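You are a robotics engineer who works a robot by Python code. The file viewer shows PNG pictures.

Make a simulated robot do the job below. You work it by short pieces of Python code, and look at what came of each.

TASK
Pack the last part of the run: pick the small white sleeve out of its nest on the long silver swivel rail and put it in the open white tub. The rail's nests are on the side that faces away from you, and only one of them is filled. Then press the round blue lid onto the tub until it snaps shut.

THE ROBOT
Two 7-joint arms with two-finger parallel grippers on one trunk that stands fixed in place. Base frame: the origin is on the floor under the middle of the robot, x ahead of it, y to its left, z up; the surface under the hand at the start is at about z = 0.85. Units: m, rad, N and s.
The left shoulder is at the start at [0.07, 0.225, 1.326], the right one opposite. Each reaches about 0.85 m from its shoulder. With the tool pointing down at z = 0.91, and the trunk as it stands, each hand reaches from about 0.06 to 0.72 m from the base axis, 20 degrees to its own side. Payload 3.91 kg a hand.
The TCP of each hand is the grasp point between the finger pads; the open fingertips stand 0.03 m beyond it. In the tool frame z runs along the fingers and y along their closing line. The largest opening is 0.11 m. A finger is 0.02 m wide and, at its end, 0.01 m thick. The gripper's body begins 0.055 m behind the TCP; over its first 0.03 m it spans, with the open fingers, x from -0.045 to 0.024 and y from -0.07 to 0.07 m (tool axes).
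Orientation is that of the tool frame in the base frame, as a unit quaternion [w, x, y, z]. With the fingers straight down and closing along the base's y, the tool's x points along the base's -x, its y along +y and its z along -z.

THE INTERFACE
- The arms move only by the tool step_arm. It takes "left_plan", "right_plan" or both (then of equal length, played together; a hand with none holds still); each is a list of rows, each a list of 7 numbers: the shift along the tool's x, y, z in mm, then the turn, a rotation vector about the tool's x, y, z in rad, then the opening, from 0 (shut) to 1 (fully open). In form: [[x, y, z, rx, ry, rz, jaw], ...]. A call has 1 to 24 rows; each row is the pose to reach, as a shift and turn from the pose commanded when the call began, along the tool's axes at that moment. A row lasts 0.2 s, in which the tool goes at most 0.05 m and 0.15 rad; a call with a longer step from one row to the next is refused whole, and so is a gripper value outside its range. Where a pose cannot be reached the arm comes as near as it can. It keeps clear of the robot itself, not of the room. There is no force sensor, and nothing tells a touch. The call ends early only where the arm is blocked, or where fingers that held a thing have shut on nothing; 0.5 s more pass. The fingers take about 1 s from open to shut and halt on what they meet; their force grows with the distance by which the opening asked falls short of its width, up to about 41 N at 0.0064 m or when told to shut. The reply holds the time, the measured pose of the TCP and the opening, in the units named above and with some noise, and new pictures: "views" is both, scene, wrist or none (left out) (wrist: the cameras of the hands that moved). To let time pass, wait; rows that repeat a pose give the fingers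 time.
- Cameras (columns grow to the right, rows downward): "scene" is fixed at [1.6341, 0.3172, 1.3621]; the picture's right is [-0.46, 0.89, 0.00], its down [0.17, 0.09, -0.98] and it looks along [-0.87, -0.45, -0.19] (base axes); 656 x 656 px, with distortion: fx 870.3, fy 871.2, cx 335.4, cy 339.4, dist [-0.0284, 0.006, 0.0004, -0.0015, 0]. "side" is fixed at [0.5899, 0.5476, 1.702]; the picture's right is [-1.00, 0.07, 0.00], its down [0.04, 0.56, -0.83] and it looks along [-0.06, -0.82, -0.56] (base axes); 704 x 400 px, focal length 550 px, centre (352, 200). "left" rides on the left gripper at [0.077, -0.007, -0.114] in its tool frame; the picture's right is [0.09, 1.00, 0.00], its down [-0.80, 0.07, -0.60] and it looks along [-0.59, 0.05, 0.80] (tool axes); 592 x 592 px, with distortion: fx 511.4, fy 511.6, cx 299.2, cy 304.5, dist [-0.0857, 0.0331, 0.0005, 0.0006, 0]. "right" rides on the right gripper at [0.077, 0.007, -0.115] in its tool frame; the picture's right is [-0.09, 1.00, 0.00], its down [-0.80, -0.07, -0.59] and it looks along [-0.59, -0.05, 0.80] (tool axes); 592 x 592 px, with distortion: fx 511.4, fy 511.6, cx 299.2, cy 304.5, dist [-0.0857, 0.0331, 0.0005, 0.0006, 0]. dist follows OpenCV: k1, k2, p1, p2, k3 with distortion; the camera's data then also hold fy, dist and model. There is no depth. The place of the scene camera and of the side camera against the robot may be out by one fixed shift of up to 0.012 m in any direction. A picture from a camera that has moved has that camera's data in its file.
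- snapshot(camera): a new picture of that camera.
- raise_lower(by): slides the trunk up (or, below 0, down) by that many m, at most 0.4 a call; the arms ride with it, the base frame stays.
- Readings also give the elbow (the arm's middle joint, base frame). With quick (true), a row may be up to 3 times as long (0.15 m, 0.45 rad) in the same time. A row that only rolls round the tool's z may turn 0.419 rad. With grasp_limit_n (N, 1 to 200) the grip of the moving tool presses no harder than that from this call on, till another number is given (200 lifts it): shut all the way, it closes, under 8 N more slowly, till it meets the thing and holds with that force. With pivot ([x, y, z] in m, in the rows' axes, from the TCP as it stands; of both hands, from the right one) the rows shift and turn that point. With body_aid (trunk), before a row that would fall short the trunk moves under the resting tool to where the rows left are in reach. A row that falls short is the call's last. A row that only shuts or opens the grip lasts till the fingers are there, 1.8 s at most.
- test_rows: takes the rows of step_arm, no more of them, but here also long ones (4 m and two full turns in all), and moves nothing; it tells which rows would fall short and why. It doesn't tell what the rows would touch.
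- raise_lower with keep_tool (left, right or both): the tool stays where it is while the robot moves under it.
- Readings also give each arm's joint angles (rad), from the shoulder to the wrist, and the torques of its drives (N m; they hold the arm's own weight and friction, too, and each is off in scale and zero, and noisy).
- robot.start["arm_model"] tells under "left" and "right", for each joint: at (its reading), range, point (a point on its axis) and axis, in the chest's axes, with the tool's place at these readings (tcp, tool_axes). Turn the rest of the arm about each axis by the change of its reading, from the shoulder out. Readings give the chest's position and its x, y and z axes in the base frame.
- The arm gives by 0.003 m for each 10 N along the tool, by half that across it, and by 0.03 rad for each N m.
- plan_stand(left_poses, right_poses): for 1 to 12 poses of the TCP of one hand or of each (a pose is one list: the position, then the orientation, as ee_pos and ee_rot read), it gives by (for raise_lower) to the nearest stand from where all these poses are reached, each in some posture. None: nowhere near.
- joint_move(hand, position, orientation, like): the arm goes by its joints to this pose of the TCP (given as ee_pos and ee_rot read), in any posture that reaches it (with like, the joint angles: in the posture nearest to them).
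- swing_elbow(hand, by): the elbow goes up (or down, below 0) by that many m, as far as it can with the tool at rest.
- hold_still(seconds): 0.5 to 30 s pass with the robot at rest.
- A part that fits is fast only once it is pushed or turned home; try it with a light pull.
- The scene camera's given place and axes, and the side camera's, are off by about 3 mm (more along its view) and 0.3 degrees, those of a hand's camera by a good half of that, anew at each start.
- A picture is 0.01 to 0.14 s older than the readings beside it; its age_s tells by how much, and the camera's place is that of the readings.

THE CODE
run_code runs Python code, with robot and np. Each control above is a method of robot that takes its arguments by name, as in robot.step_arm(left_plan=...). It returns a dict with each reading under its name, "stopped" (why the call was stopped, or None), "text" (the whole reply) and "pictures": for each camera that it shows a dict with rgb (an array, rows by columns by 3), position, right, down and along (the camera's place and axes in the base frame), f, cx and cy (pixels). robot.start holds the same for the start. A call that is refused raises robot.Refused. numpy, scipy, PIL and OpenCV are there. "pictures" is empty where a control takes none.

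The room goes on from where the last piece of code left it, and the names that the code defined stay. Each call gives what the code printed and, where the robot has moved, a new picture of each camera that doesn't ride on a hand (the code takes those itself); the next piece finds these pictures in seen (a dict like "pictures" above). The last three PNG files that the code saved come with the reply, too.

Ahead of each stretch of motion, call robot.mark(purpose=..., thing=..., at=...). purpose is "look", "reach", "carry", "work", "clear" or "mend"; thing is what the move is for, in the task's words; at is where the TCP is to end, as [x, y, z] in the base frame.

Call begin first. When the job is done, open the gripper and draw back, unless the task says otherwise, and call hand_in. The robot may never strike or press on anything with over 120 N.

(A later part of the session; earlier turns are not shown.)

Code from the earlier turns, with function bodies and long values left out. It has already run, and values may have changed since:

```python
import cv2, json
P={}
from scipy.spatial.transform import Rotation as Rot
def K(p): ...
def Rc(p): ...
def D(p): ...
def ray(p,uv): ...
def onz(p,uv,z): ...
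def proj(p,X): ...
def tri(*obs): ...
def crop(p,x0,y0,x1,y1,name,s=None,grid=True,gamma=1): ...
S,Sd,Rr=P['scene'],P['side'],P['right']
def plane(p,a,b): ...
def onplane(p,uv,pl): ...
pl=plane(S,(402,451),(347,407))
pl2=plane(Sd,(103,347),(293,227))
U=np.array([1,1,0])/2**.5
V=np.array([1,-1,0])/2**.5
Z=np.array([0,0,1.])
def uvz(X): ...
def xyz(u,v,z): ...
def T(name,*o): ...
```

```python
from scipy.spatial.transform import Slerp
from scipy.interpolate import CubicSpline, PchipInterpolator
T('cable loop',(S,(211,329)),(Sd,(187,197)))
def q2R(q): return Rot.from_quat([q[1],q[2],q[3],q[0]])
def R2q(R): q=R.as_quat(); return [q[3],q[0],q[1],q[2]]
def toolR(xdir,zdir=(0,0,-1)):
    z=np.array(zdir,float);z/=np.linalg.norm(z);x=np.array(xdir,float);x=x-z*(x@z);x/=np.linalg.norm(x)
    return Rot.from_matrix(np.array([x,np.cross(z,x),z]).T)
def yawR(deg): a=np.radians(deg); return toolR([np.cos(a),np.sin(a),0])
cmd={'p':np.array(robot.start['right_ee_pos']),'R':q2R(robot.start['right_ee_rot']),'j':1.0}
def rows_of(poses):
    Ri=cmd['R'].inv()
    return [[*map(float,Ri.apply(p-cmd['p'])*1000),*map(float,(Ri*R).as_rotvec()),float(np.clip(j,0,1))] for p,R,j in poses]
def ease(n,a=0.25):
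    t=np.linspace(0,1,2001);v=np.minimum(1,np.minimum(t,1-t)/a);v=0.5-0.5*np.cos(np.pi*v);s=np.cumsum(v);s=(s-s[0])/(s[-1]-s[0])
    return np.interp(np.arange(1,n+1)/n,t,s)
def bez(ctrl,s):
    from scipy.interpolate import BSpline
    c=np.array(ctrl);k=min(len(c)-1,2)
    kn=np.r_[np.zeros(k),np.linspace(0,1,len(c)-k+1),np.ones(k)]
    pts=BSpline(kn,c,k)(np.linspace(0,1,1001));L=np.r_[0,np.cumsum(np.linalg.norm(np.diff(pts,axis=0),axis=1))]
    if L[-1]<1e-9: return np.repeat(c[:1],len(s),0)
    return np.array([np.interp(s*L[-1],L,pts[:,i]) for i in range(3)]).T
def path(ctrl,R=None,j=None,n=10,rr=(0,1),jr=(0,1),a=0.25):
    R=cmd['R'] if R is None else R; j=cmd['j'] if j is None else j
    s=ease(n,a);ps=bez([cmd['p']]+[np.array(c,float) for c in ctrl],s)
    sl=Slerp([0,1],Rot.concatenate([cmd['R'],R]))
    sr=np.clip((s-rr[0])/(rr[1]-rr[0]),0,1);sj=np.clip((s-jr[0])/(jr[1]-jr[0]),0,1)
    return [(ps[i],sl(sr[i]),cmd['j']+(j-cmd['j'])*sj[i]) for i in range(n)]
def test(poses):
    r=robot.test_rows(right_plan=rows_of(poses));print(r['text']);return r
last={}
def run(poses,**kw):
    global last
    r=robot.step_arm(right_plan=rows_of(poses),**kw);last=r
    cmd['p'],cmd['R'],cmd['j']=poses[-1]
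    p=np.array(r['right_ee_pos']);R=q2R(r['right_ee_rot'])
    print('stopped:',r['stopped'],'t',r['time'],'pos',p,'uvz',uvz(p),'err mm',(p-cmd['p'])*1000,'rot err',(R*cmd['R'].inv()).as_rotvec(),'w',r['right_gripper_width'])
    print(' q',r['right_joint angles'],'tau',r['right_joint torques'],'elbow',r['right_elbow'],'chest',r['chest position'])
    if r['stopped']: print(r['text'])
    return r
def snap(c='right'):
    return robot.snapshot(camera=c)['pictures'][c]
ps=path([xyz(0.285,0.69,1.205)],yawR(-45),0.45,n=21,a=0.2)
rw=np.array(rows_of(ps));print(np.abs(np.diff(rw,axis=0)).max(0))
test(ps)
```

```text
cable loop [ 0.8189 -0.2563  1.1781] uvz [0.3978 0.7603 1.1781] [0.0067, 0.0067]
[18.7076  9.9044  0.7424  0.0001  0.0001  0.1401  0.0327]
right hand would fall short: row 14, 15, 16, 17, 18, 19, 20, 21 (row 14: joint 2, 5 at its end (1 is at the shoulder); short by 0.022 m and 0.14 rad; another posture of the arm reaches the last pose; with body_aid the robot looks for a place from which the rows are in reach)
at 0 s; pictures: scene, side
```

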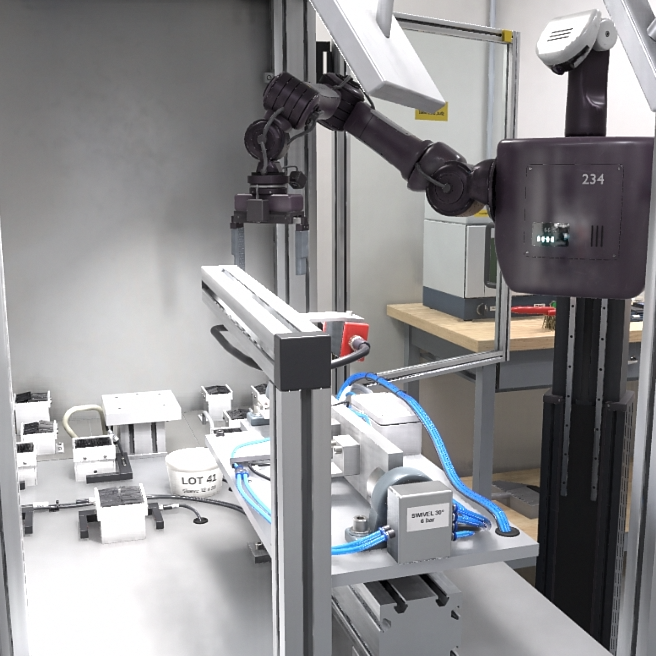

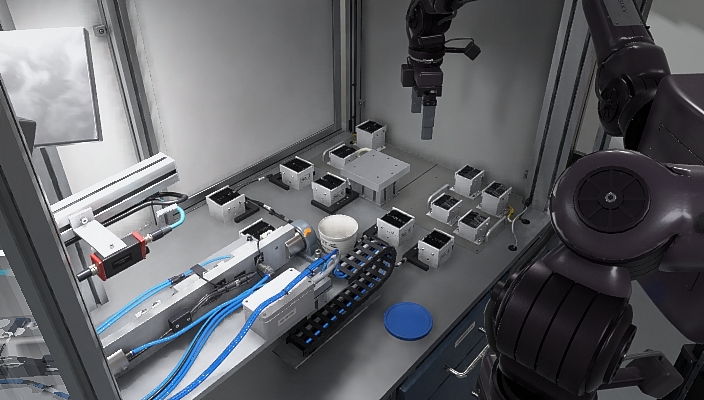

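```python
from scipy.optimize import least_squares
AM=robot.start['arm_model']
CH=np.array(robot.start['chest position']);CA=np.array(robot.start['chest axes']).T
def fk(q,dz=0,hand='right',pts=False):
    m=AM[hand];R=np.eye(3);t=np.zeros(3);out=[]
    for i in range(7):
        a=np.array(m['axis'][i]);a/=np.linalg.norm(a);p=np.array(m['point'][i])
        out.append(CA@(R@p+t)+CH+Z*dz)
        Ri=cv2.Rodrigues(a*(q[i]-m['at'][i]))[0]
        t=t+R@(p-Ri@p);R=R@Ri
    P_=CA@(R@np.array(m['tcp'])+t)+CH+Z*dz;Rt=CA@R@np.array(m['tool_axes']).T
    return (P_,Rt,np.array(out)) if pts else (P_,Rt)
q0=np.array(robot.start['right_joint angles']);print(fk(q0))
RG=np.array(AM['right']['range'])
def ik(p,R,qs,dz=0,hand='right',w=1e-3,qref=None):
    Rm=R.as_matrix(); qref=qs if qref is None else qref
    def f(q):
        P_,Rt=fk(q,dz,hand);return np.r_[P_-p,0.3*cv2.Rodrigues(Rt@Rm.T)[0].ravel(),w*(q-qref)]
    s=least_squares(f,np.clip(qs,RG[:,0]+.021,RG[:,1]-.021),bounds=(RG[:,0]+.02,RG[:,1]-.02))
    return s.x,np.linalg.norm(s.fun[:6])
rng=np.random.default_rng(0)
def sols(p,R,dz=0,n=14,hand='right'):
    o=[]
    for k in range(n):
        qs=q0 if k==0 else rng.uniform(RG[:,0],RG[:,1])
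        q,e=ik(p,R,qs,dz,hand)
        if e<1e-3 or k==0: print('  ',k,q.round(2),round(e,4),'elbow',fk(q,dz,hand,True)[2][3].round(2))
for nm,p in [('look',xyz(0.285,0.69,1.205)),('grasp',xyz(.30,.68,1.09)),('tub',xyz(0.035,.738,.93)),('lid',xyz(.127,.46,.88))]:
    for dz in [0,0.11]:
        print(nm,dz);sols(p,yawR(-45),dz,8)
```

```text
(array([ 0.3727, -0.4532,  1.2209]), array([[-1.    , -0.0005,  0.0028],
       [-0.0005,  1.    ,  0.0004],
       [-0.0028,  0.0004, -1.    ]]))
look 0
   0 [-1.13  2.55  1.16  1.05 -1.44  0.37 -0.35] 0.0794 elbow [ 0.31 -0.38  1.43]
look 0.11
   0 [-1.13  2.55  0.84  1.2  -1.07  0.47 -0.15] 0.0799 elbow [ 0.31 -0.38  1.53]
   2 [ 1.07  0.09 -0.    0.8   0.14 -1.87 -2.57] 0.0 elbow [ 0.34 -0.25  1.31]
grasp 0
   0 [-1.13  2.55  0.85  1.23 -1.05  0.45 -0.11] 0.087 elbow [ 0.31 -0.38  1.42]
   3 [ 1.42 -0.04  0.    0.14  1.06 -1.56  2.9 ] 0.0 elbow [ 0.37 -0.22  1.3 ]
   4 [ 1.07  0.06  0.07  0.78 -0.12 -1.85 -2.32] 0.0 elbow [ 0.34 -0.25  1.2 ]
grasp 0.11
   0 [-1.13  2.55  0.59  1.37 -0.7   0.41  0.07] 0.1167 elbow [ 0.31 -0.39  1.53]
   1 [ 1.24  0.15 -0.1   0.17 -0.74 -1.36 -1.74] 0.0 elbow [ 0.36 -0.27  1.36]
tub 0
   0 [-1.13  2.55 -0.05  1.29 -0.22  0.6   0.09] 0.0333 elbow [ 0.3  -0.4   1.41]
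   1 [ 0.58  0.3   0.31  1.04  0.52 -1.7   2.98] 0.0 elbow [ 0.24 -0.32  1.1 ]
   3 [ 1.7   0.76 -2.55  0.96 -0.83  0.55 -0.42] 0.0 elbow [ 0.29 -0.43  1.34]
   4 [ 0.61  0.33  0.57  0.98 -0.75 -1.69 -2.25] 0.0 elbow [ 0.24 -0.33  1.11]
   5 [ 1.23  0.17  1.36  0.59  1.43 -0.4   1.66] 0.0 elbow [ 0.35 -0.3   1.23]
   6 [ 1.2   0.17  1.26  0.58  1.45 -0.51  1.7 ] 0.0 elbow [ 0.34 -0.3   1.23]
tub 0.11
   0 [-1.13  2.44 -0.03  1.45 -0.21  0.36  0.03] 0.1154 elbow [ 0.29 -0.42  1.52]
   1 [1.22 0.42 2.55 0.36 0.87 0.57 1.19] 0.0001 elbow [ 0.32 -0.36  1.33]
   3 [ 1.23  0.58 -2.29  0.46 -0.79  0.6  -0.55] 0.0001 elbow [ 0.31 -0.38  1.34]
   4 [ 1.    0.54 -0.41  0.05 -0.94 -0.76 -1.83] 0.0 elbow [ 0.3  -0.37  1.31]
   6 [1.22 0.42 2.55 0.37 0.87 0.57 1.19] 0.0001 elbow [ 0.32 -0.36  1.33]
   7 [ 1.24  0.58 -2.32  0.47 -0.76  0.6  -0.52] 0.0 elbow [ 0.31 -0.38  1.34]
lid 0
   0 [-1.13  2.55  0.35  1.96 -0.51  0.03  0.36] 0.0402 elbow [ 0.31 -0.39  1.42]
   6 [ 0.9   0.89 -1.3   1.72 -1.35 -0.44 -0.07] 0.0 elbow [ 0.23 -0.45  1.2 ]
   7 [ 1.52  0.82 -2.14  1.78 -0.98 -0.15  0.14] 0.0 elbow [ 0.29 -0.43  1.3 ]
lid 0.11
   0 [ 0.65  0.75 -1.21  1.4  -1.09 -0.55 -0.39] 0.0 elbow [ 0.22 -0.42  1.26]
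   1 [ 0.01 -0.17  0.03  1.44  0.93 -1.36  2.98] 0.0 elbow [ 0.09 -0.18  1.14]
   2 [ 0.72  0.76 -1.32  1.41 -1.07 -0.5  -0.35] 0.0 elbow [ 0.23 -0.42  1.27]
   4 [ 0.15 -0.38  0.3   1.37  1.22 -1.13  2.48] 0.0 elbow [ 0.13 -0.12  1.16]
   6 [ 0.04 -0.21  0.07  1.42  1.03 -1.32  2.84] 0.0 elbow [ 0.1  -0.16  1.14]
   7 [ 1.45  0.5  -2.53  1.51 -0.55 -0.05  0.24] 0.0 elbow [ 0.33 -0.36  1.39]
at 0 s; pictures: none, as the robot has not moved
```

```python
def tiltR(yaw,tilt):  # tool x heading yaw; fingers lean toward tool +x by tilt
    return yawR(yaw)*Rot.from_rotvec([0,np.radians(tilt),0])
print(tiltR(-45,20).as_matrix())
tip=xyz(.305,.675,1.075)
qC=np.array([-1.0,2.4,0.5,1.2,-1.0,0.5,-0.2]);qB=np.array([1.7,0.5,-2.4,0.8,-0.8,0.6,-0.3])
for nm,qs in [('C',qC),('B',qB)]:
  for yaw in [-45,0,45]:
    for dz in [0.11,0,-0.1,-0.2]:
        s=''
        for t in [0,10,15,20,25,30,35,40]:
            R=tiltR(yaw,t);p=tip-R.apply([0,0,0.02])
            q,e=ik(p,R,qs,dz);s+=f' {t}:{e:.3f}'
        print(nm,yaw,dz,s)
```

```text
[[ 0.6645 -0.7071  0.2418]
 [-0.6645 -0.7071 -0.2418]
 [ 0.342  -0.     -0.9397]]
C -45 0.11  0:0.117 10:0.109 15:0.107 20:0.106 25:0.106 30:0.108 35:0.111 40:0.115
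C -45 0  0:0.088 10:0.077 15:0.073 20:0.070 25:0.069 30:0.069 35:0.070 40:0.072
C -45 -0.1  0:0.086 10:0.072 15:0.066 20:0.062 25:0.058 30:0.055 35:0.054 40:0.054
C -45 -0.2  0:0.107 10:0.092 15:0.085 20:0.079 25:0.073 30:0.069 35:0.065 40:0.062
C 0 0.11  0:0.117 10:0.090 15:0.079 20:0.069 25:0.060 30:0.053 35:0.049 40:0.046
C 0 0  0:0.088 10:0.056 15:0.041 20:0.027 25:0.014 30:0.003 35:0.000 40:0.000
C 0 -0.1  0:0.086 10:0.051 15:0.035 20:0.018 25:0.002 30:0.000 35:0.000 40:0.000
C 0 -0.2  0:0.107 10:0.070 15:0.052 20:0.034 25:0.016 30:0.000 35:0.000 40:0.000
C 45 0.11  0:0.117 10:0.089 15:0.077 20:0.067 25:0.059 30:0.054 35:0.051 40:0.051
C 45 0  0:0.088 10:0.055 15:0.040 20:0.025 25:0.011 30:0.000 35:0.000 40:0.000
C 45 -0.1  0:0.086 10:0.052 15:0.036 20:0.019 25:0.003 30:0.000 35:0.000 40:0.000
C 45 -0.2  0:0.107 10:0.071 15:0.054 20:0.038 25:0.022 30:0.006 35:0.000 40:0.000
B -45 0.11  0:0.014 10:0.000 15:0.000 20:0.000 25:0.000 30:0.000 35:0.000 40:0.000
B -45 0  0:0.014 10:0.000 15:0.000 20:0.000 25:0.000 30:0.000 35:0.000 40:0.000
B -45 -0.1  0:0.027 10:0.002 15:0.000 20:0.000 25:0.000 30:0.000 35:0.000 40:0.000
B -45 -0.2  0:0.053 10:0.027 15:0.014 20:0.002 25:0.000 30:0.000 35:0.000 40:0.000
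B 0 0.11  0:0.014 10:0.000 15:0.000 20:0.000 25:0.000 30:0.000 35:0.000 40:0.000
B 0 0  0:0.014 10:0.000 15:0.000 20:0.000 25:0.000 30:0.000 35:0.000 40:0.000
B 0 -0.1  0:0.027 10:0.000 15:0.000 20:0.000 25:0.000 30:0.000 35:0.000 40:0.000
B 0 -0.2  0:0.053 10:0.013 15:0.000 20:0.000 25:0.000 30:0.000 35:0.000 40:0.000
B 45 0.11  0:0.014 10:0.000 15:0.000 20:0.000 25:0.000 30:0.000 35:0.000 40:0.000
B 45 0  0:0.014 10:0.000 15:0.000 20:0.000 25:0.000 30:0.000 35:0.000 40:0.000
B 45 -0.1  0:0.027 10:0.000 15:0.000 20:0.000 25:0.000 30:0.000 35:0.000 40:0.000
B 45 -0.2  0:0.053 10:0.023 15:0.008 20:0.000 25:0.000 30:0.000 35:0.000 40:0.000
at 0 s; pictures: none, as the robot has not moved
```

```python
print('post base',uvz(onz(Sd,(527,208),0.853)),uvz(onz(Sd,(545,211),0.853)),'table front',uvz(onz(Sd,(400,380),0.853)),uvz(onz(Sd,(548,226),0.853)))
for uv in [(335,252),(310,268),(285,290),(262,305),(250,325)]:
    o,d=ray(Sd,uv);print(uv,[ (round(z,2),proj(S,onz(Sd,uv,z)).round(0)) for z in (1.08,1.10,1.12,1.14)], uvz(onz(Sd,uv,1.11)))
for (u,v,z) in [(.29,.69,1.19),(.29,.69,1.16),(.25,.70,1.18),(.22,.72,1.18)]:
    for t in [5,10,15,20,25]:
        q,e=ik(xyz(u,v,z),tiltR(-45,t),qB,0);print(u,v,z,t,q.round(2),round(e,4),fk(q,0,pts=True)[2][3].round(2))
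```

```text
post base [-0.4105  0.4639  0.853 ] [-0.4291  0.4214  0.853 ] table front [0.2548 0.3893 0.853 ] [-0.3717  0.3868  0.853 ]
(335, 252) [(1.08, array([354., 377.])), (1.1, array([369., 365.])), (1.12, array([385., 352.])), (1.14, array([401., 340.]))] [0.2866 0.517  1.11  ]
(310, 268) [(1.08, array([366., 387.])), (1.1, array([382., 374.])), (1.12, array([398., 361.])), (1.14, array([415., 347.]))] [0.3427 0.5204 1.11  ]
(285, 290) [(1.08, array([388., 398.])), (1.1, array([405., 384.])), (1.12, array([421., 370.])), (1.14, array([438., 356.]))] [0.4041 0.5138 1.11  ]
(262, 305) [(1.08, array([400., 408.])), (1.1, array([417., 393.])), (1.12, array([434., 378.])), (1.14, array([451., 363.]))] [0.4486 0.5163 1.11  ]
(250, 325) [(1.08, array([427., 415.])), (1.1, array([444., 400.])), (1.12, array([460., 384.])), (1.14, array([477., 368.]))] [0.4863 0.4993 1.11  ]
0.29 0.69 1.19 5 [ 1.9   0.09 -2.55  0.42 -1.4   0.9  -0.5 ] 0.0151 [ 0.36 -0.24  1.41]
0.29 0.69 1.19 10 [ 1.88  0.06 -2.55  0.39 -1.39  0.84 -0.49] 0.0029 [ 0.36 -0.23  1.4 ]
0.29 0.69 1.19 15 [ 2.01  0.15 -2.51  0.69 -1.25  0.68 -0.27] 0.0 [ 0.35 -0.26  1.44]
0.29 0.69 1.19 20 [ 2.04  0.21 -2.43  0.83 -1.23  0.5  -0.2 ] 0.0 [ 0.34 -0.28  1.45]
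0.29 0.69 1.19 25 [ 2.08  0.23 -2.44  0.95 -1.19  0.39 -0.11] 0.0 [ 0.33 -0.28  1.46]
0.29 0.69 1.16 5 [ 1.84  0.09 -2.55  0.4  -1.35  0.89 -0.47] 0.0101 [ 0.36 -0.24  1.39]
0.29 0.69 1.16 10 [ 1.9   0.11 -2.55  0.54 -1.26  0.8  -0.35] 0.0 [ 0.36 -0.25  1.41]
0.29 0.69 1.16 15 [ 1.95  0.19 -2.43  0.72 -1.24  0.57 -0.26] 0.0 [ 0.35 -0.27  1.42]
0.29 0.69 1.16 20 [ 2.01  0.22 -2.45  0.88 -1.17  0.47 -0.14] 0.0 [ 0.34 -0.28  1.44]
0.29 0.69 1.16 25 [ 2.04  0.25 -2.43  0.98 -1.15  0.34 -0.08] 0.0 [ 0.34 -0.29  1.45]
0.25 0.7 1.18 5 [ 1.89  0.15 -2.55  0.42 -1.43  0.89 -0.59] 0.0014 [ 0.36 -0.26  1.4 ]
0.25 0.7 1.18 10 [ 2.03  0.26 -2.5   0.76 -1.26  0.71 -0.33] 0.0 [ 0.34 -0.29  1.44]
0.25 0.7 1.18 15 [ 2.06  0.32 -2.41  0.89 -1.25  0.52 -0.28] 0.0 [ 0.33 -0.31  1.45]
0.25 0.7 1.18 20 [ 2.11  0.35 -2.45  1.02 -1.18  0.43 -0.17] 0.0 [ 0.32 -0.32  1.46]
0.25 0.7 1.18 25 [ 2.13  0.37 -2.42  1.11 -1.17  0.3  -0.11] 0.0 [ 0.32 -0.32  1.46]
0.22 0.72 1.18 5 [ 1.89  0.21 -2.55  0.41 -1.44  0.88 -0.66] 0.0008 [ 0.36 -0.28  1.4 ]
0.22 0.72 1.18 10 [ 2.03  0.34 -2.47  0.76 -1.29  0.66 -0.42] 0.0 [ 0.33 -0.31  1.44]
0.22 0.72 1.18 15 [ 2.08  0.39 -2.45  0.92 -1.22  0.52 -0.31] 0.0 [ 0.32 -0.33  1.45]
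0.22 0.72 1.18 20 [ 2.13  0.42 -2.47  1.05 -1.16  0.42 -0.21] 0.0 [ 0.31 -0.34  1.46]
0.22 0.72 1.18 25 [ 2.16  0.44 -2.47  1.15 -1.14  0.29 -0.15] 0.0 [ 0.31 -0.34  1.47]
at 0 s; pictures: none, as the robot has not moved
```

```python
crop(Sd,490,130,600,260,'a.png',8,gamma=.7)
crop(S,240,20,400,180,'b.png',6,gamma=.6)
crop(Sd,520,0,640,130,'c.png',8,gamma=.7)
ql,e=ik(xyz(.26,.71,1.185),tiltR(-45,12),qB,0);print(ql,e)
for s in np.linspace(0,1,16):
    q=q0+(ql-q0)*s;P_,Rt,pts=fk(q,0,pts=True);print(round(s,2),'tcp',uvz(P_).round(3),'z',Rt[:,2].round(2),'elbow',uvz(pts[3]).round(3),'w5',uvz(pts[4]).round(3))
```

```text
[ 1.9851  0.2051 -2.5275  0.6464 -1.2668  0.7302 -0.3707] 1.1091689903194104e-05
0.0 tcp [-0.057  0.584  1.221] z [ 0.  0. -1.] elbow [-0.281  0.394  1.492] w5 [-0.04   0.547  1.474]
0.07 tcp [-0.075  0.597  1.195] z [ 0.04  0.15 -0.99] elbow [-0.306  0.398  1.456] w5 [-0.087  0.582  1.45 ]
0.13 tcp [-0.081  0.604  1.16 ] z [ 0.07  0.29 -0.95] elbow [-0.32   0.405  1.417] w5 [-0.122  0.611  1.412]
0.2 tcp [-0.074  0.605  1.121] z [ 0.09  0.42 -0.9 ] elbow [-0.323  0.416  1.377] w5 [-0.14   0.634  1.366]
0.27 tcp [-0.055  0.601  1.082] z [ 0.09  0.53 -0.84] elbow [-0.316  0.429  1.34 ] w5 [-0.14   0.652  1.317]
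0.33 tcp [-0.025  0.594  1.046] z [ 0.07  0.61 -0.79] elbow [-0.298  0.444  1.308] w5 [-0.122  0.665  1.27 ]
0.4 tcp [0.011 0.583 1.015] z [ 0.03  0.67 -0.74] elbow [-0.272  0.46   1.283] w5 [-0.09   0.674  1.23 ]
0.47 tcp [0.05  0.571 0.991] z [-0.02  0.7  -0.71] elbow [-0.238  0.475  1.267] w5 [-0.047  0.677  1.201]
0.53 tcp [0.088 0.562 0.975] z [-0.09  0.7  -0.71] elbow [-0.2    0.489  1.261] w5 [0.002 0.677 1.184]
0.6 tcp [0.122 0.557 0.966] z [-0.15  0.67 -0.73] elbow [-0.158  0.5    1.264] w5 [0.052 0.674 1.179]
0.67 tcp [0.152 0.561 0.965] z [-0.19  0.6  -0.78] elbow [-0.115  0.506  1.276] w5 [0.102 0.669 1.188]
0.73 tcp [0.177 0.575 0.974] z [-0.2   0.5  -0.84] elbow [-0.074  0.507  1.297] w5 [0.147 0.663 1.209]
0.8 tcp [0.2   0.601 0.997] z [-0.18  0.36 -0.91] elbow [-0.036  0.501  1.325] w5 [0.189 0.657 1.242]
0.87 tcp [0.221 0.636 1.037] z [-0.11  0.21 -0.97] elbow [-0.002  0.488  1.358] w5 [0.224 0.648 1.288]
0.93 tcp [0.241 0.675 1.099] z [-0.    0.03 -1.  ] elbow [0.027 0.468 1.394] w5 [0.254 0.635 1.347]
1.0 tcp [0.26  0.71  1.185] z [ 0.15 -0.15 -0.98] elbow [0.051 0.441 1.431] w5 [0.278 0.613 1.416]
at 0 s; pictures: a.png, b.png, c.png
```

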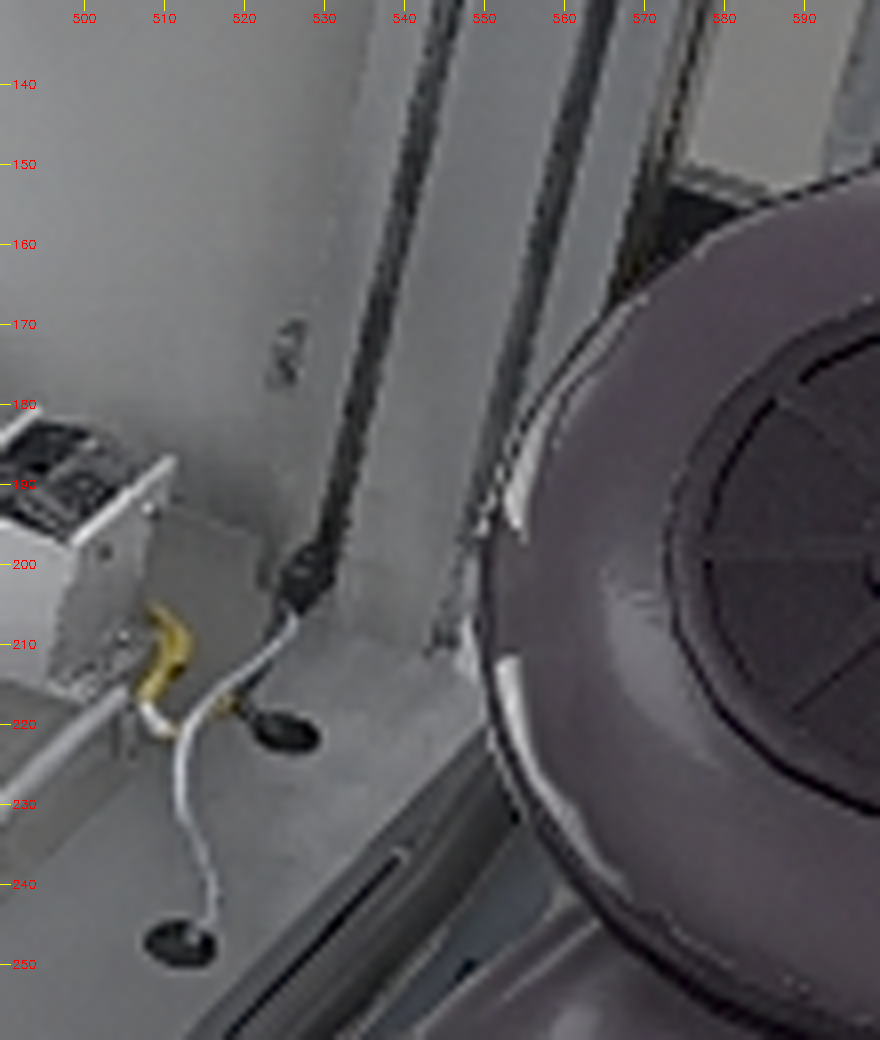

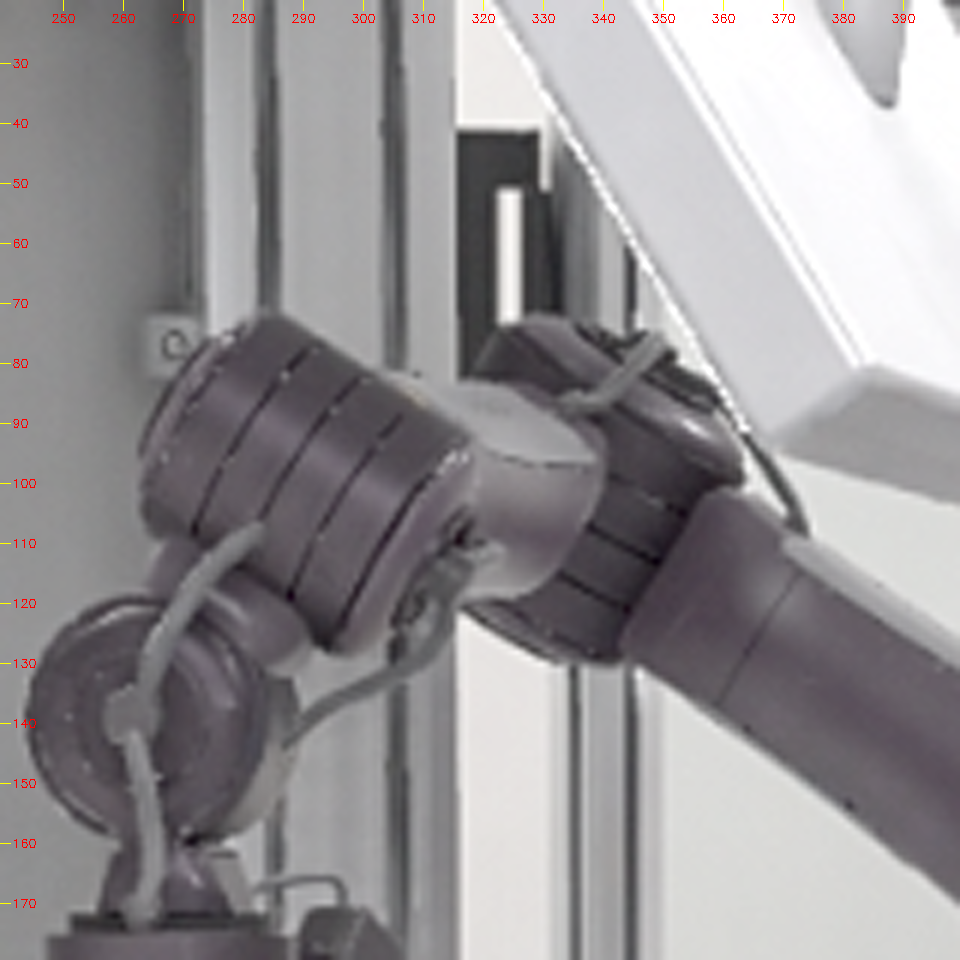

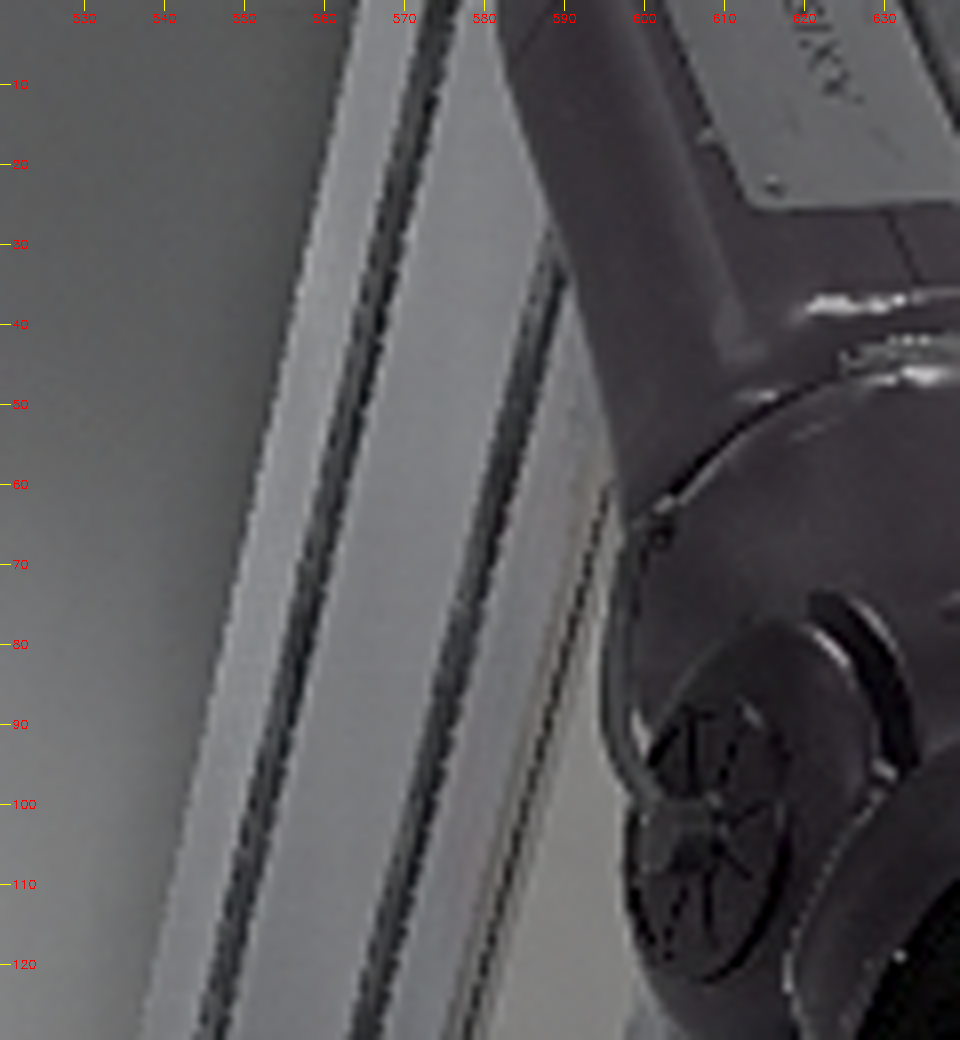

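```python
pl=plane(S,(305,30),(306,170));print('post slot',uvz(onplane(Sd,(588,33),pl)),uvz(onplane(Sd,(564,129),pl)))
pL=xyz(.26,.71,1.185);RL=tiltR(-45,12)
ql,e=ik(pL,RL,np.array([2.0,0.25,-2.4,0.7,-1.3,0.65,-0.4]),0);print(ql,e)
p0=fk(q0)[0]
def seg(qa,qb,n=9): return [qa+(qb-qa)*s for s in np.linspace(0,1,n)]
def cost(qm):
    qs=seg(q0,qm)+seg(qm,ql)[1:];r=[];d=(pL-p0)/np.linalg.norm(pL-p0);prev=None
    for q in qs:
        P_,Rt,pts=fk(q,0,pts=True);e=P_-p0;e=e-d*(e@d)
        r+=list(e)+list(0.06*Rt[:2,2])+[3*max(0,-0.325-uvz(pts[3])[0])]
        if prev is not None: r+=list(2*(P_-prev))
        prev=P_
    return np.array(r+list(0.03*(qm-(q0+ql)/2)))
s=least_squares(cost,(q0+ql)/2,bounds=(RG[:,0]+.1,RG[:,1]-.1));qm=s.x;print(qm)
for q in seg(q0,qm)+seg(qm,ql)[1:]:
    P_,Rt,pts=fk(q,0,pts=True);print('tcp',uvz(P_).round(3),'z',Rt[:,2].round(2),'x',Rt[:,0].round(2),'elbow',uvz(pts[3]).round(3),'w5',uvz(pts[4]).round(3))
```

```text
post slot [-0.4107  0.4164  1.3329] [-0.4081  0.4171  1.1051]
[ 1.9588  0.2051 -2.4683  0.596  -1.3226  0.6875 -0.4274] 2.40470150214336e-06
Traceback (most recent call last):
  File "code11", line 15, in <module>
    s=least_squares(cost,(q0+ql)/2,bounds=(RG[:,0]+.1,RG[:,1]-.1));qm=s.x;print(qm)
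ValueError: Initial guess is outside of provided bounds
at 0 s; pictures: none, as the robot has not moved
```

```python
s=least_squares(cost,np.clip((q0+ql)/2,RG[:,0]+.11,RG[:,1]-.11),bounds=(RG[:,0]+.1,RG[:,1]-.1));qm=s.x;print(qm)
for q in seg(q0,qm)+seg(qm,ql)[1:]:
    P_,Rt,pts=fk(q,0,pts=True);print('tcp',uvz(P_).round(3),'z',Rt[:,2].round(2),'x',Rt[:,0].round(2),'elbow',uvz(pts[3]).round(3),'w5',uvz(pts[4]).round(3))
```

```text
[ 2.1364  1.3081 -1.8293  1.5424 -1.3661  0.5367  0.7451]
tcp [-0.057  0.584  1.221] z [ 0.  0. -1.] x [-1. -0. -0.] elbow [-0.281  0.394  1.492] w5 [-0.04   0.547  1.474]
tcp [-0.08   0.597  1.216] z [ 0.1   0.12 -0.99] x [-0.99 -0.01 -0.1 ] elbow [-0.317  0.383  1.459] w5 [-0.098  0.566  1.47 ]
tcp [-0.085  0.605  1.201] z [ 0.19  0.24 -0.95] x [-0.98 -0.06 -0.21] elbow [-0.339  0.381  1.42 ] w5 [-0.138  0.582  1.451]
tcp [-0.069  0.611  1.185] z [ 0.25  0.35 -0.9 ] x [-0.94 -0.14 -0.32] elbow [-0.345  0.389  1.382] w5 [-0.155  0.598  1.427]
tcp [-0.038  0.615  1.175] z [ 0.29  0.45 -0.85] x [-0.87 -0.25 -0.43] elbow [-0.338  0.404  1.352] w5 [-0.15   0.612  1.406]
tcp [0.003 0.618 1.175] z [ 0.3   0.51 -0.8 ] x [-0.76 -0.38 -0.53] elbow [-0.32   0.425  1.334] w5 [-0.127  0.625  1.397]
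tcp [0.044 0.621 1.186] z [ 0.3   0.54 -0.78] x [-0.62 -0.51 -0.59] elbow [-0.297  0.445  1.332] w5 [-0.093  0.633  1.403]
tcp [0.079 0.626 1.207] z [ 0.3   0.53 -0.79] x [-0.45 -0.65 -0.61] elbow [-0.273  0.462  1.346] w5 [-0.059  0.634  1.424]
tcp [0.103 0.636 1.239] z [ 0.32  0.48 -0.81] x [-0.27 -0.78 -0.57] elbow [-0.252  0.47   1.374] w5 [-0.031  0.629  1.459]
tcp [0.122 0.647 1.217] z [ 0.25  0.44 -0.86] x [-0.18 -0.85 -0.49] elbow [-0.217  0.483  1.39 ] w5 [0.011 0.646 1.449]
tcp [0.14  0.658 1.198] z [ 0.19  0.39 -0.9 ] x [-0.08 -0.91 -0.41] elbow [-0.179  0.492  1.404] w5 [0.051 0.657 1.438]
tcp [0.155 0.67  1.181] z [ 0.14  0.32 -0.94] x [ 0.04 -0.95 -0.31] elbow [-0.14   0.495  1.414] w5 [0.09  0.664 1.428]
tcp [0.171 0.681 1.169] z [ 0.11  0.23 -0.97] x [ 0.17 -0.96 -0.22] elbow [-0.1    0.494  1.422] w5 [0.129 0.666 1.42 ]
tcp [0.187 0.692 1.163] z [ 0.09  0.14 -0.99] x [ 0.3  -0.95 -0.11] elbow [-0.06   0.488  1.427] w5 [0.166 0.663 1.415]
tcp [0.207 0.701 1.164] z [ 0.09  0.05 -1.  ] x [ 0.44 -0.9  -0.  ] elbow [-0.02   0.477  1.428] w5 [0.204 0.654 1.413]
tcp [0.231 0.708 1.171] z [ 0.11 -0.05 -0.99] x [ 0.57 -0.82  0.1 ] elbow [0.018 0.462 1.428] w5 [0.242 0.639 1.414]
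tcp [0.26  0.71  1.185] z [ 0.15 -0.15 -0.98] x [ 0.69 -0.69  0.21] elbow [0.053 0.442 1.424] w5 [0.28  0.616 1.419]
at 0 s; pictures: none, as the robot has not moved
```

```python
def cost(qm):
    qs=seg(q0,qm)+seg(qm,ql)[1:];r=[];d=(pL-p0)/np.linalg.norm(pL-p0);prev=None
    for q in qs:
        P_,Rt,pts=fk(q,0,pts=True);e=P_-p0;e=e-d*(e@d)
        r+=list(e)+list(0.06*Rt[:2,2])+[30*max(0,-0.326-uvz(pts[3])[0])]
        if prev is not None: r+=list(2*(P_-prev))
        prev=P_
    return np.array(r+list(0.03*(qm-(q0+ql)/2)))
s=least_squares(cost,np.clip((q0+ql)/2,RG[:,0]+.11,RG[:,1]-.11),bounds=(RG[:,0]+.1,RG[:,1]-.1));qm=s.x;print(qm)
for q in seg(q0,qm)+seg(qm,ql)[1:]:
    P_,Rt,pts=fk(q,0,pts=True);print('tcp',uvz(P_).round(3),'z',Rt[:,2].round(2),'x',Rt[:,0].round(2),'elbow',uvz(pts[3]).round(3),'w5',uvz(pts[4]).round(3))
print(robot.plan_stand(right_poses=[[*pL,*R2q(RL)],[*xyz(.305,.672,1.095),*R2q(tiltR(-45,10))],[0.5466,-0.4972,0.93,*R2q(yawR(-45))],[0.415,-0.235,0.885,*R2q(yawR(-45))]])['text'])
print(robot.plan_stand(right_poses=[[*xyz(.305,.672,1.095),*R2q(tiltR(-45,0))]])['text'])
```

```text
[ 1.694   0.9935 -1.6104  0.8474 -1.3661  1.1678  0.7496]
tcp [-0.057  0.584  1.221] z [ 0.  0. -1.] x [-1. -0. -0.] elbow [-0.281  0.394  1.492] w5 [-0.04   0.547  1.474]
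tcp [-0.072  0.603  1.212] z [ 0.1   0.23 -0.97] x [-0.99  0.04 -0.09] elbow [-0.313  0.393  1.451] w5 [-0.105  0.589  1.464]
tcp [-0.072  0.618  1.195] z [ 0.2   0.43 -0.88] x [-0.98  0.06 -0.19] elbow [-0.329  0.401  1.405] w5 [-0.153  0.624  1.432]
tcp [-0.053  0.631  1.176] z [ 0.27  0.6  -0.75] x [-0.95  0.06 -0.3 ] elbow [-0.327  0.415  1.362] w5 [-0.175  0.656  1.391]
tcp [-0.019  0.642  1.161] z [ 0.31  0.73 -0.61] x [-0.91  0.04 -0.41] elbow [-0.309  0.435  1.328] w5 [-0.169  0.684  1.351]
tcp [0.026 0.651 1.156] z [ 0.31  0.81 -0.49] x [-0.85  0.   -0.53] elbow [-0.278  0.458  1.308] w5 [-0.14   0.708  1.323]
tcp [0.075 0.66  1.165] z [ 0.29  0.87 -0.41] x [-0.76 -0.05 -0.64] elbow [-0.239  0.48   1.304] w5 [-0.096  0.728  1.316]
tcp [0.123 0.668 1.189] z [ 0.26  0.89 -0.37] x [-0.65 -0.13 -0.75] elbow [-0.196  0.498  1.318] w5 [-0.047  0.741  1.332]
tcp [0.165 0.678 1.23 ] z [ 0.25  0.89 -0.38] x [-0.49 -0.22 -0.84] elbow [-0.154  0.506  1.348] w5 [-0.001  0.746  1.374]
tcp [0.189 0.67  1.202] z [ 0.19  0.84 -0.51] x [-0.4  -0.41 -0.82] elbow [-0.125  0.508  1.355] w5 [0.043 0.739 1.371]
tcp [0.208 0.665 1.178] z [ 0.14  0.76 -0.63] x [-0.27 -0.58 -0.76] elbow [-0.097  0.507  1.364] w5 [0.085 0.728 1.37 ]
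tcp [0.222 0.663 1.16 ] z [ 0.09  0.66 -0.75] x [-0.12 -0.74 -0.67] elbow [-0.069  0.504  1.373] w5 [0.124 0.715 1.372]
tcp [0.232 0.665 1.147] z [ 0.06  0.53 -0.84] x [ 0.05 -0.85 -0.53] elbow [-0.042  0.497  1.383] w5 [0.16  0.699 1.377]
tcp [0.239 0.672 1.143] z [ 0.05  0.38 -0.92] x [ 0.23 -0.9  -0.36] elbow [-0.016  0.487  1.393] w5 [0.193 0.681 1.384]
tcp [0.246 0.683 1.147] z [ 0.06  0.21 -0.98] x [ 0.4  -0.9  -0.17] elbow [0.009 0.475 1.404] w5 [0.224 0.662 1.393]
tcp [0.252 0.696 1.161] z [ 0.09  0.03 -1.  ] x [ 0.56 -0.83  0.03] elbow [0.032 0.46  1.414] w5 [0.253 0.64  1.405]
tcp [0.26  0.71  1.185] z [ 0.15 -0.15 -0.98] x [ 0.69 -0.69  0.21] elbow [0.053 0.442 1.424] w5 [0.28  0.616 1.419]
by: 0.0
by: 0.0
at 0 s; pictures: scene, side
```

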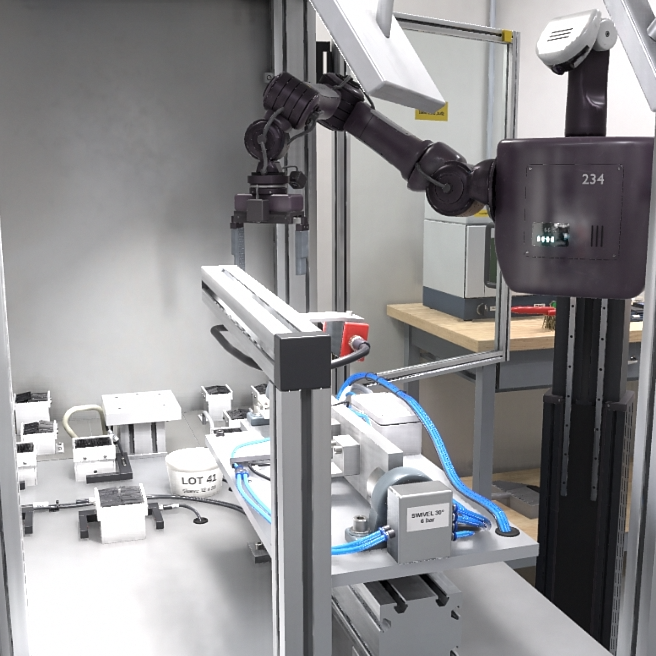

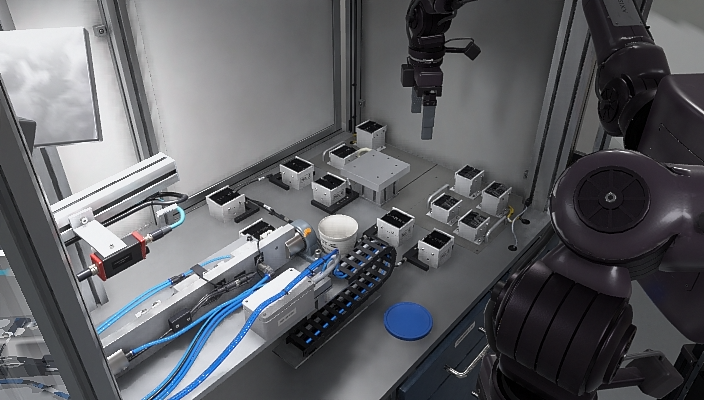

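```python
def axis_w(q,k):
    m=AM['right'];R=np.eye(3)
    for i in range(k):
        a=np.array(m['axis'][i]);a/=np.linalg.norm(a);R=R@cv2.Rodrigues(a*(q[i]-m['at'][i]))[0]
    return CA@R@np.array(m['axis'][k])
def elb_ext(q,pts):
    a=abs(axis_w(q,3)@U);return uvz(pts[3])[0]-0.047*np.sqrt(1-a*a)-0.045*a
def cost(qm):
    qs=seg(q0,qm,13);r=[]
    Pm,Rm=fk(qm);d=(Pm-p0)/np.linalg.norm(Pm-p0)
    for q in qs:
        P_,Rt,pts=fk(q,0,pts=True);e=P_-p0;e=e-d*(e@d)
        r+=list(0.5*e)+list(0.05*Rt[:2,2])+[30*max(0,-0.380-elb_ext(q,pts)),10*max(0,Pm[2]-0.03-P_[2])]
    r+=list(np.array([1,1,1.5])*(uvz(Pm)-[0.07,0.645,1.2]))+[0.2*(Rt[:,0]@np.array([1,0,0]))]
    return np.array(r)
s=least_squares(cost,np.array([1.7,1.1,-1.7,1.6,-1.3,0.4,0.5]),bounds=(RG[:,0]+.1,RG[:,1]-.1));qm=s.x;print(qm)
for q in seg(q0,qm,13):
    P_,Rt,pts=fk(q,0,pts=True);print('tcp',uvz(P_).round(3),'z',Rt[:,2].round(2),'x',Rt[:,0].round(2),'elbow',uvz(pts[3]).round(3),round(elb_ext(q,pts),3),'w5',uvz(pts[4]).round(3))
# would plain rows find the way through by themselves?
for mid,Rmid in [(xyz(0.07,0.645,1.13),Rot.from_matrix(fk(qm)[1])),(xyz(0.05,0.70,1.10),toolR([0,-1,0],[0,.6,-1]))]:
    sl=Slerp([0,.5,1],Rot.concatenate([cmd['R'],Rmid,RL]));ss=np.arange(1,25)/24
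    pp=CubicSpline([0,.5,1],[cmd['p'],mid,pL])(ss);test([(pp[i],sl(ss[i]),1) for i in range(24)])
```

```text
[-0.6096  2.1695  0.6282  1.5702 -1.3661  0.4928  0.4361]
tcp [-0.057  0.584  1.221] z [ 0.  0. -1.] x [-1. -0. -0.] elbow [-0.281  0.394  1.492] -0.34 w5 [-0.04   0.547  1.474]
tcp [-0.048  0.591  1.222] z [ 0.01 -0.   -1.  ] x [-0.99 -0.13 -0.01] elbow [-0.274  0.399  1.493] -0.333 w5 [-0.032  0.551  1.475]
tcp [-0.038  0.597  1.222] z [ 0.02 -0.01 -1.  ] x [-0.96 -0.26 -0.02] elbow [-0.267  0.405  1.493] -0.326 w5 [-0.024  0.556  1.475]
tcp [-0.028  0.603  1.222] z [ 0.03 -0.01 -1.  ] x [-0.92 -0.39 -0.02] elbow [-0.259  0.411  1.492] -0.319 w5 [-0.016  0.56   1.475]
tcp [-0.018  0.609  1.221] z [ 0.04 -0.01 -1.  ] x [-0.86 -0.51 -0.03] elbow [-0.252  0.417  1.491] -0.311 w5 [-0.008  0.565  1.475]
tcp [-0.008  0.615  1.22 ] z [ 0.05 -0.01 -1.  ] x [-0.79 -0.62 -0.03] elbow [-0.245  0.423  1.489] -0.304 w5 [-0.     0.569  1.474]
tcp [0.003 0.62  1.219] z [ 0.06 -0.   -1.  ] x [-0.7  -0.71 -0.04] elbow [-0.238  0.429  1.487] -0.297 w5 [0.007 0.574 1.472]
tcp [0.014 0.624 1.217] z [ 0.06  0.   -1.  ] x [-0.6  -0.8  -0.04] elbow [-0.232  0.435  1.484] -0.29 w5 [0.015 0.578 1.47 ]
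tcp [0.024 0.629 1.214] z [ 0.07  0.01 -1.  ] x [-0.49 -0.87 -0.05] elbow [-0.225  0.44   1.481] -0.283 w5 [0.023 0.583 1.468]
tcp [0.035 0.632 1.211] z [ 0.08  0.02 -1.  ] x [-0.37 -0.93 -0.05] elbow [-0.218  0.446  1.478] -0.276 w5 [0.03  0.587 1.465]
tcp [0.046 0.636 1.208] z [ 0.09  0.03 -1.  ] x [-0.25 -0.97 -0.05] elbow [-0.212  0.451  1.473] -0.269 w5 [0.037 0.592 1.462]
tcp [0.056 0.639 1.204] z [ 0.1   0.04 -0.99] x [-0.13 -0.99 -0.06] elbow [-0.205  0.457  1.469] -0.263 w5 [0.044 0.596 1.459]
tcp [0.067 0.642 1.2  ] z [ 0.1   0.06 -0.99] x [-0.   -1.   -0.06] elbow [-0.199  0.462  1.464] -0.256 w5 [0.05  0.601 1.455]
right hand would fall short: row 21, 22, 23, 24 (row 21: joint 1, 2, 5 at its end (1 is at the shoulder); short by 0.008 m and 0.017 rad; another posture of the arm reaches the last pose; with body_aid the robot looks for a place from which the rows are in reach)
right hand would fall short: row 19, 20, 21, 22, 23, 24 (row 19: joint 1, 2 at its end (1 is at the shoulder); short by 0.01 m and 0.035 rad; another posture of the arm reaches the last pose; with body_aid the robot looks for a place from which the rows are in reach)
at 0 s; pictures: scene, side
```

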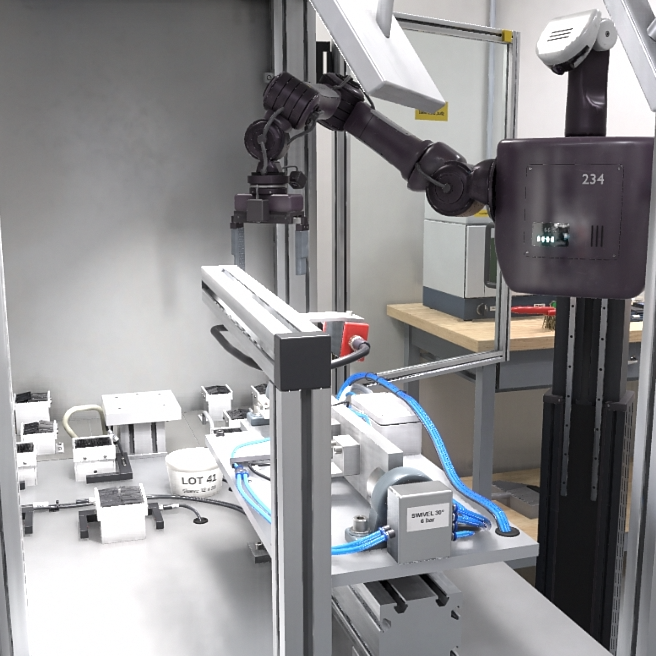

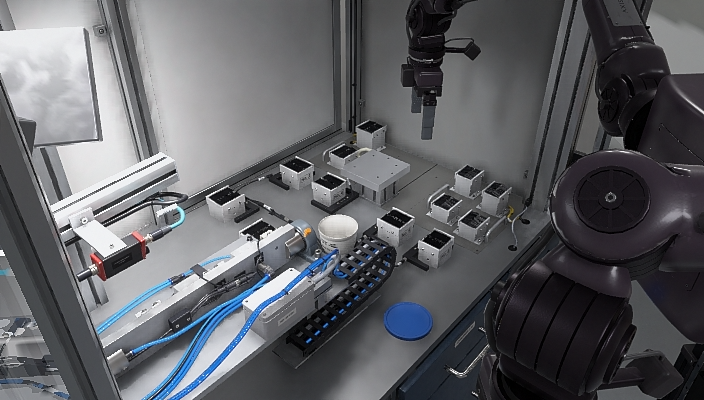

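```python
for q2max,q1min in [(1.1,1.5),(0.95,1.5),(1.1,1.2)]:
    lo=RG[:,0]+.1;hi=RG[:,1]-.1;hi[1]=q2max;lo[0]=q1min
    s=least_squares(cost,np.array([1.7,0.9,-1.7,1.6,-1.3,0.4,0.5]),bounds=(lo,hi));qm=s.x;print(qm)
    for q in seg(q0,qm,9):
        P_,Rt,pts=fk(q,0,pts=True);print('tcp',uvz(P_).round(3),'z',Rt[:,2].round(2),'x',Rt[:,0].round(2),'elbow',uvz(pts[3]).round(3),round(elb_ext(q,pts),3),'w5',uvz(pts[4]).round(3))
```

```text
[ 1.5373  1.1    -1.2957  1.2395 -1.3661  0.4216  0.3187]
tcp [-0.057  0.584  1.221] z [ 0.  0. -1.] x [-1. -0. -0.] elbow [-0.281  0.394  1.492] -0.34 w5 [-0.04   0.547  1.474]
tcp [-0.072  0.606  1.212] z [ 0.11  0.12 -0.99] x [-0.99 -0.07 -0.11] elbow [-0.311  0.393  1.455] -0.368 w5 [-0.092  0.576  1.466]
tcp [-0.073  0.624  1.194] z [ 0.19  0.24 -0.95] x [-0.96 -0.15 -0.23] elbow [-0.327  0.398  1.414] -0.38 w5 [-0.129  0.602  1.445]
tcp [-0.058  0.638  1.173] z [ 0.26  0.34 -0.9 ] x [-0.9  -0.25 -0.36] elbow [-0.329  0.41   1.375] -0.377 w5 [-0.146  0.625  1.416]
tcp [-0.028  0.649  1.155] z [ 0.3   0.43 -0.85] x [-0.8  -0.37 -0.47] elbow [-0.317  0.427  1.341] -0.368 w5 [-0.141  0.647  1.387]
tcp [0.014 0.657 1.143] z [ 0.32  0.5  -0.81] x [-0.66 -0.49 -0.57] elbow [-0.294  0.447  1.317] -0.348 w5 [-0.117  0.666  1.366]
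tcp [0.064 0.663 1.141] z [ 0.32  0.54 -0.78] x [-0.47 -0.62 -0.63] elbow [-0.262  0.468  1.306] -0.317 w5 [-0.077  0.68   1.358]
tcp [0.116 0.666 1.15 ] z [ 0.31  0.56 -0.77] x [-0.25 -0.74 -0.63] elbow [-0.224  0.487  1.309] -0.281 w5 [-0.028  0.687  1.365]
tcp [0.165 0.67  1.171] z [ 0.31  0.54 -0.79] x [ 0.   -0.83 -0.56] elbow [-0.185  0.501  1.327] -0.241 w5 [0.023 0.687 1.389]
[ 1.5     0.95   -1.4063  0.8978 -1.3661  0.8165  0.1612]
tcp [-0.057  0.584  1.221] z [ 0.  0. -1.] x [-1. -0. -0.] elbow [-0.281  0.394  1.492] -0.34 w5 [-0.04   0.547  1.474]
tcp [-0.071  0.607  1.209] z [ 0.1   0.19 -0.98] x [-0.99 -0.04 -0.11] elbow [-0.311  0.396  1.45 ] -0.368 w5 [-0.1    0.588  1.462]
tcp [-0.072  0.625  1.186] z [ 0.19  0.36 -0.91] x [-0.96 -0.1  -0.24] elbow [-0.326  0.405  1.404] -0.378 w5 [-0.144  0.623  1.431]
tcp [-0.055  0.64   1.16 ] z [ 0.26  0.51 -0.82] x [-0.9  -0.17 -0.39] elbow [-0.323  0.419  1.36 ] -0.371 w5 [-0.163  0.654  1.389]
tcp [-0.021  0.65   1.136] z [ 0.29  0.62 -0.73] x [-0.81 -0.25 -0.54] elbow [-0.305  0.438  1.324] -0.356 w5 [-0.156  0.681  1.347]
tcp [0.026 0.657 1.12 ] z [ 0.29  0.71 -0.64] x [-0.67 -0.33 -0.67] elbow [-0.274  0.46   1.299] -0.327 w5 [-0.126  0.704  1.314]
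tcp [0.08  0.661 1.115] z [ 0.27  0.76 -0.59] x [-0.48 -0.42 -0.77] elbow [-0.234  0.481  1.289] -0.287 w5 [-0.079  0.721  1.298]
tcp [0.135 0.664 1.124] z [ 0.24  0.79 -0.57] x [-0.26 -0.51 -0.82] elbow [-0.188  0.498  1.295] -0.241 w5 [-0.023  0.732  1.304]
tcp [0.187 0.669 1.147] z [ 0.22  0.78 -0.59] x [ 0.  -0.6 -0.8] elbow [-0.14   0.508  1.316] -0.192 w5 [0.034 0.734 1.331]
[ 1.5373  1.1    -1.2957  1.2394 -1.3661  0.4216  0.3187]
tcp [-0.057  0.584  1.221] z [ 0.  0. -1.] x [-1. -0. -0.] elbow [-0.281  0.394  1.492] -0.34 w5 [-0.04   0.547  1.474]
tcp [-0.072  0.606  1.212] z [ 0.11  0.12 -0.99] x [-0.99 -0.07 -0.11] elbow [-0.311  0.393  1.455] -0.368 w5 [-0.092  0.576  1.466]
tcp [-0.073  0.624  1.194] z [ 0.19  0.24 -0.95] x [-0.96 -0.15 -0.23] elbow [-0.327  0.398  1.414] -0.38 w5 [-0.129  0.602  1.445]
tcp [-0.058  0.638  1.173] z [ 0.26  0.34 -0.9 ] x [-0.9  -0.25 -0.36] elbow [-0.329  0.41   1.375] -0.377 w5 [-0.146  0.625  1.416]
tcp [-0.028  0.649  1.155] z [ 0.3   0.43 -0.85] x [-0.8  -0.37 -0.47] elbow [-0.317  0.427  1.341] -0.368 w5 [-0.141  0.647  1.387]
tcp [0.014 0.657 1.143] z [ 0.32  0.5  -0.81] x [-0.66 -0.49 -0.57] elbow [-0.294  0.447  1.317] -0.348 w5 [-0.117  0.666  1.366]
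tcp [0.064 0.663 1.141] z [ 0.32  0.54 -0.78] x [-0.47 -0.62 -0.63] elbow [-0.262  0.468  1.306] -0.317 w5 [-0.077  0.68   1.358]
tcp [0.116 0.666 1.15 ] z [ 0.31  0.56 -0.77] x [-0.25 -0.74 -0.63] elbow [-0.224  0.487  1.309] -0.281 w5 [-0.028  0.687  1.365]
tcp [0.165 0.67  1.171] z [ 0.31  0.54 -0.79] x [ 0.   -0.83 -0.56] elbow [-0.185  0.501  1.327] -0.241 w5 [0.023 0.687 1.389]
at 0 s; pictures: none, as the robot has not moved
```

```python
qm=np.array([1.5373,1.1,-1.2957,1.2395,-1.3661,0.4216,0.3187]);Pm,Rm=fk(qm)
robot.mark(purpose='reach',thing='small white sleeve',at=[float(x) for x in Pm])
r=robot.joint_move(hand='right',position=[float(x) for x in Pm],orientation=[float(x) for x in R2q(Rot.from_matrix(Rm))],like=[float(x) for x in qm])
print(r['text'])
cmd['p']=Pm;cmd['R']=Rot.from_matrix(Rm)
print(Pm,np.array(r['right_ee_pos'])-Pm,(q2R(r['right_ee_rot'])*cmd['R'].inv()).as_rotvec())
W1=snap();crop(W1,0,0,592,400,'a.png',2)
```

```text
time: 4.2
left_ee_pos: [0.442, 0.3183, 1.2475]
left_ee_rot: [-0.001, 0.0, 1.0, 0.001]
left_gripper_width: 0.1097
left_joint angles: [-0.258, 2.475, 0.363, 1.901, -1.175, 0.789, 2.365]
left_joint torques: [10.81, 6.09, 4.98, -5.49, -0.01, 0.08, 0.0]
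left_elbow: [0.1461, 0.4039, 1.5519]
right_ee_pos: [0.5901, -0.3576, 1.1717]
right_ee_rot: [0.313, -0.634, 0.7, 0.102]
right_gripper_width: 0.1101
right_joint angles: [1.506, 1.117, -1.25, 1.262, -1.377, 0.41, 0.319]
right_joint torques: [15.13, 1.6, 9.56, -0.33, 0.88, 0.53, 0.03]
right_elbow: [0.2198, -0.4844, 1.3229]
trunk travel left (down, up): [-0.821, 0.119]
chest position: [0.0052, -0.0004, 1.328]
chest axes: [[1.0, 0.0, -0.0038], [0.0, 1.0, 0.0007], [0.0038, -0.0007, 1.0]]
[ 0.5902 -0.3568  1.1715] [-0.0001 -0.0008  0.0002] [ 0.0054 -0.0016 -0.0018]
at 4 s; pictures: scene, side, a.png
```

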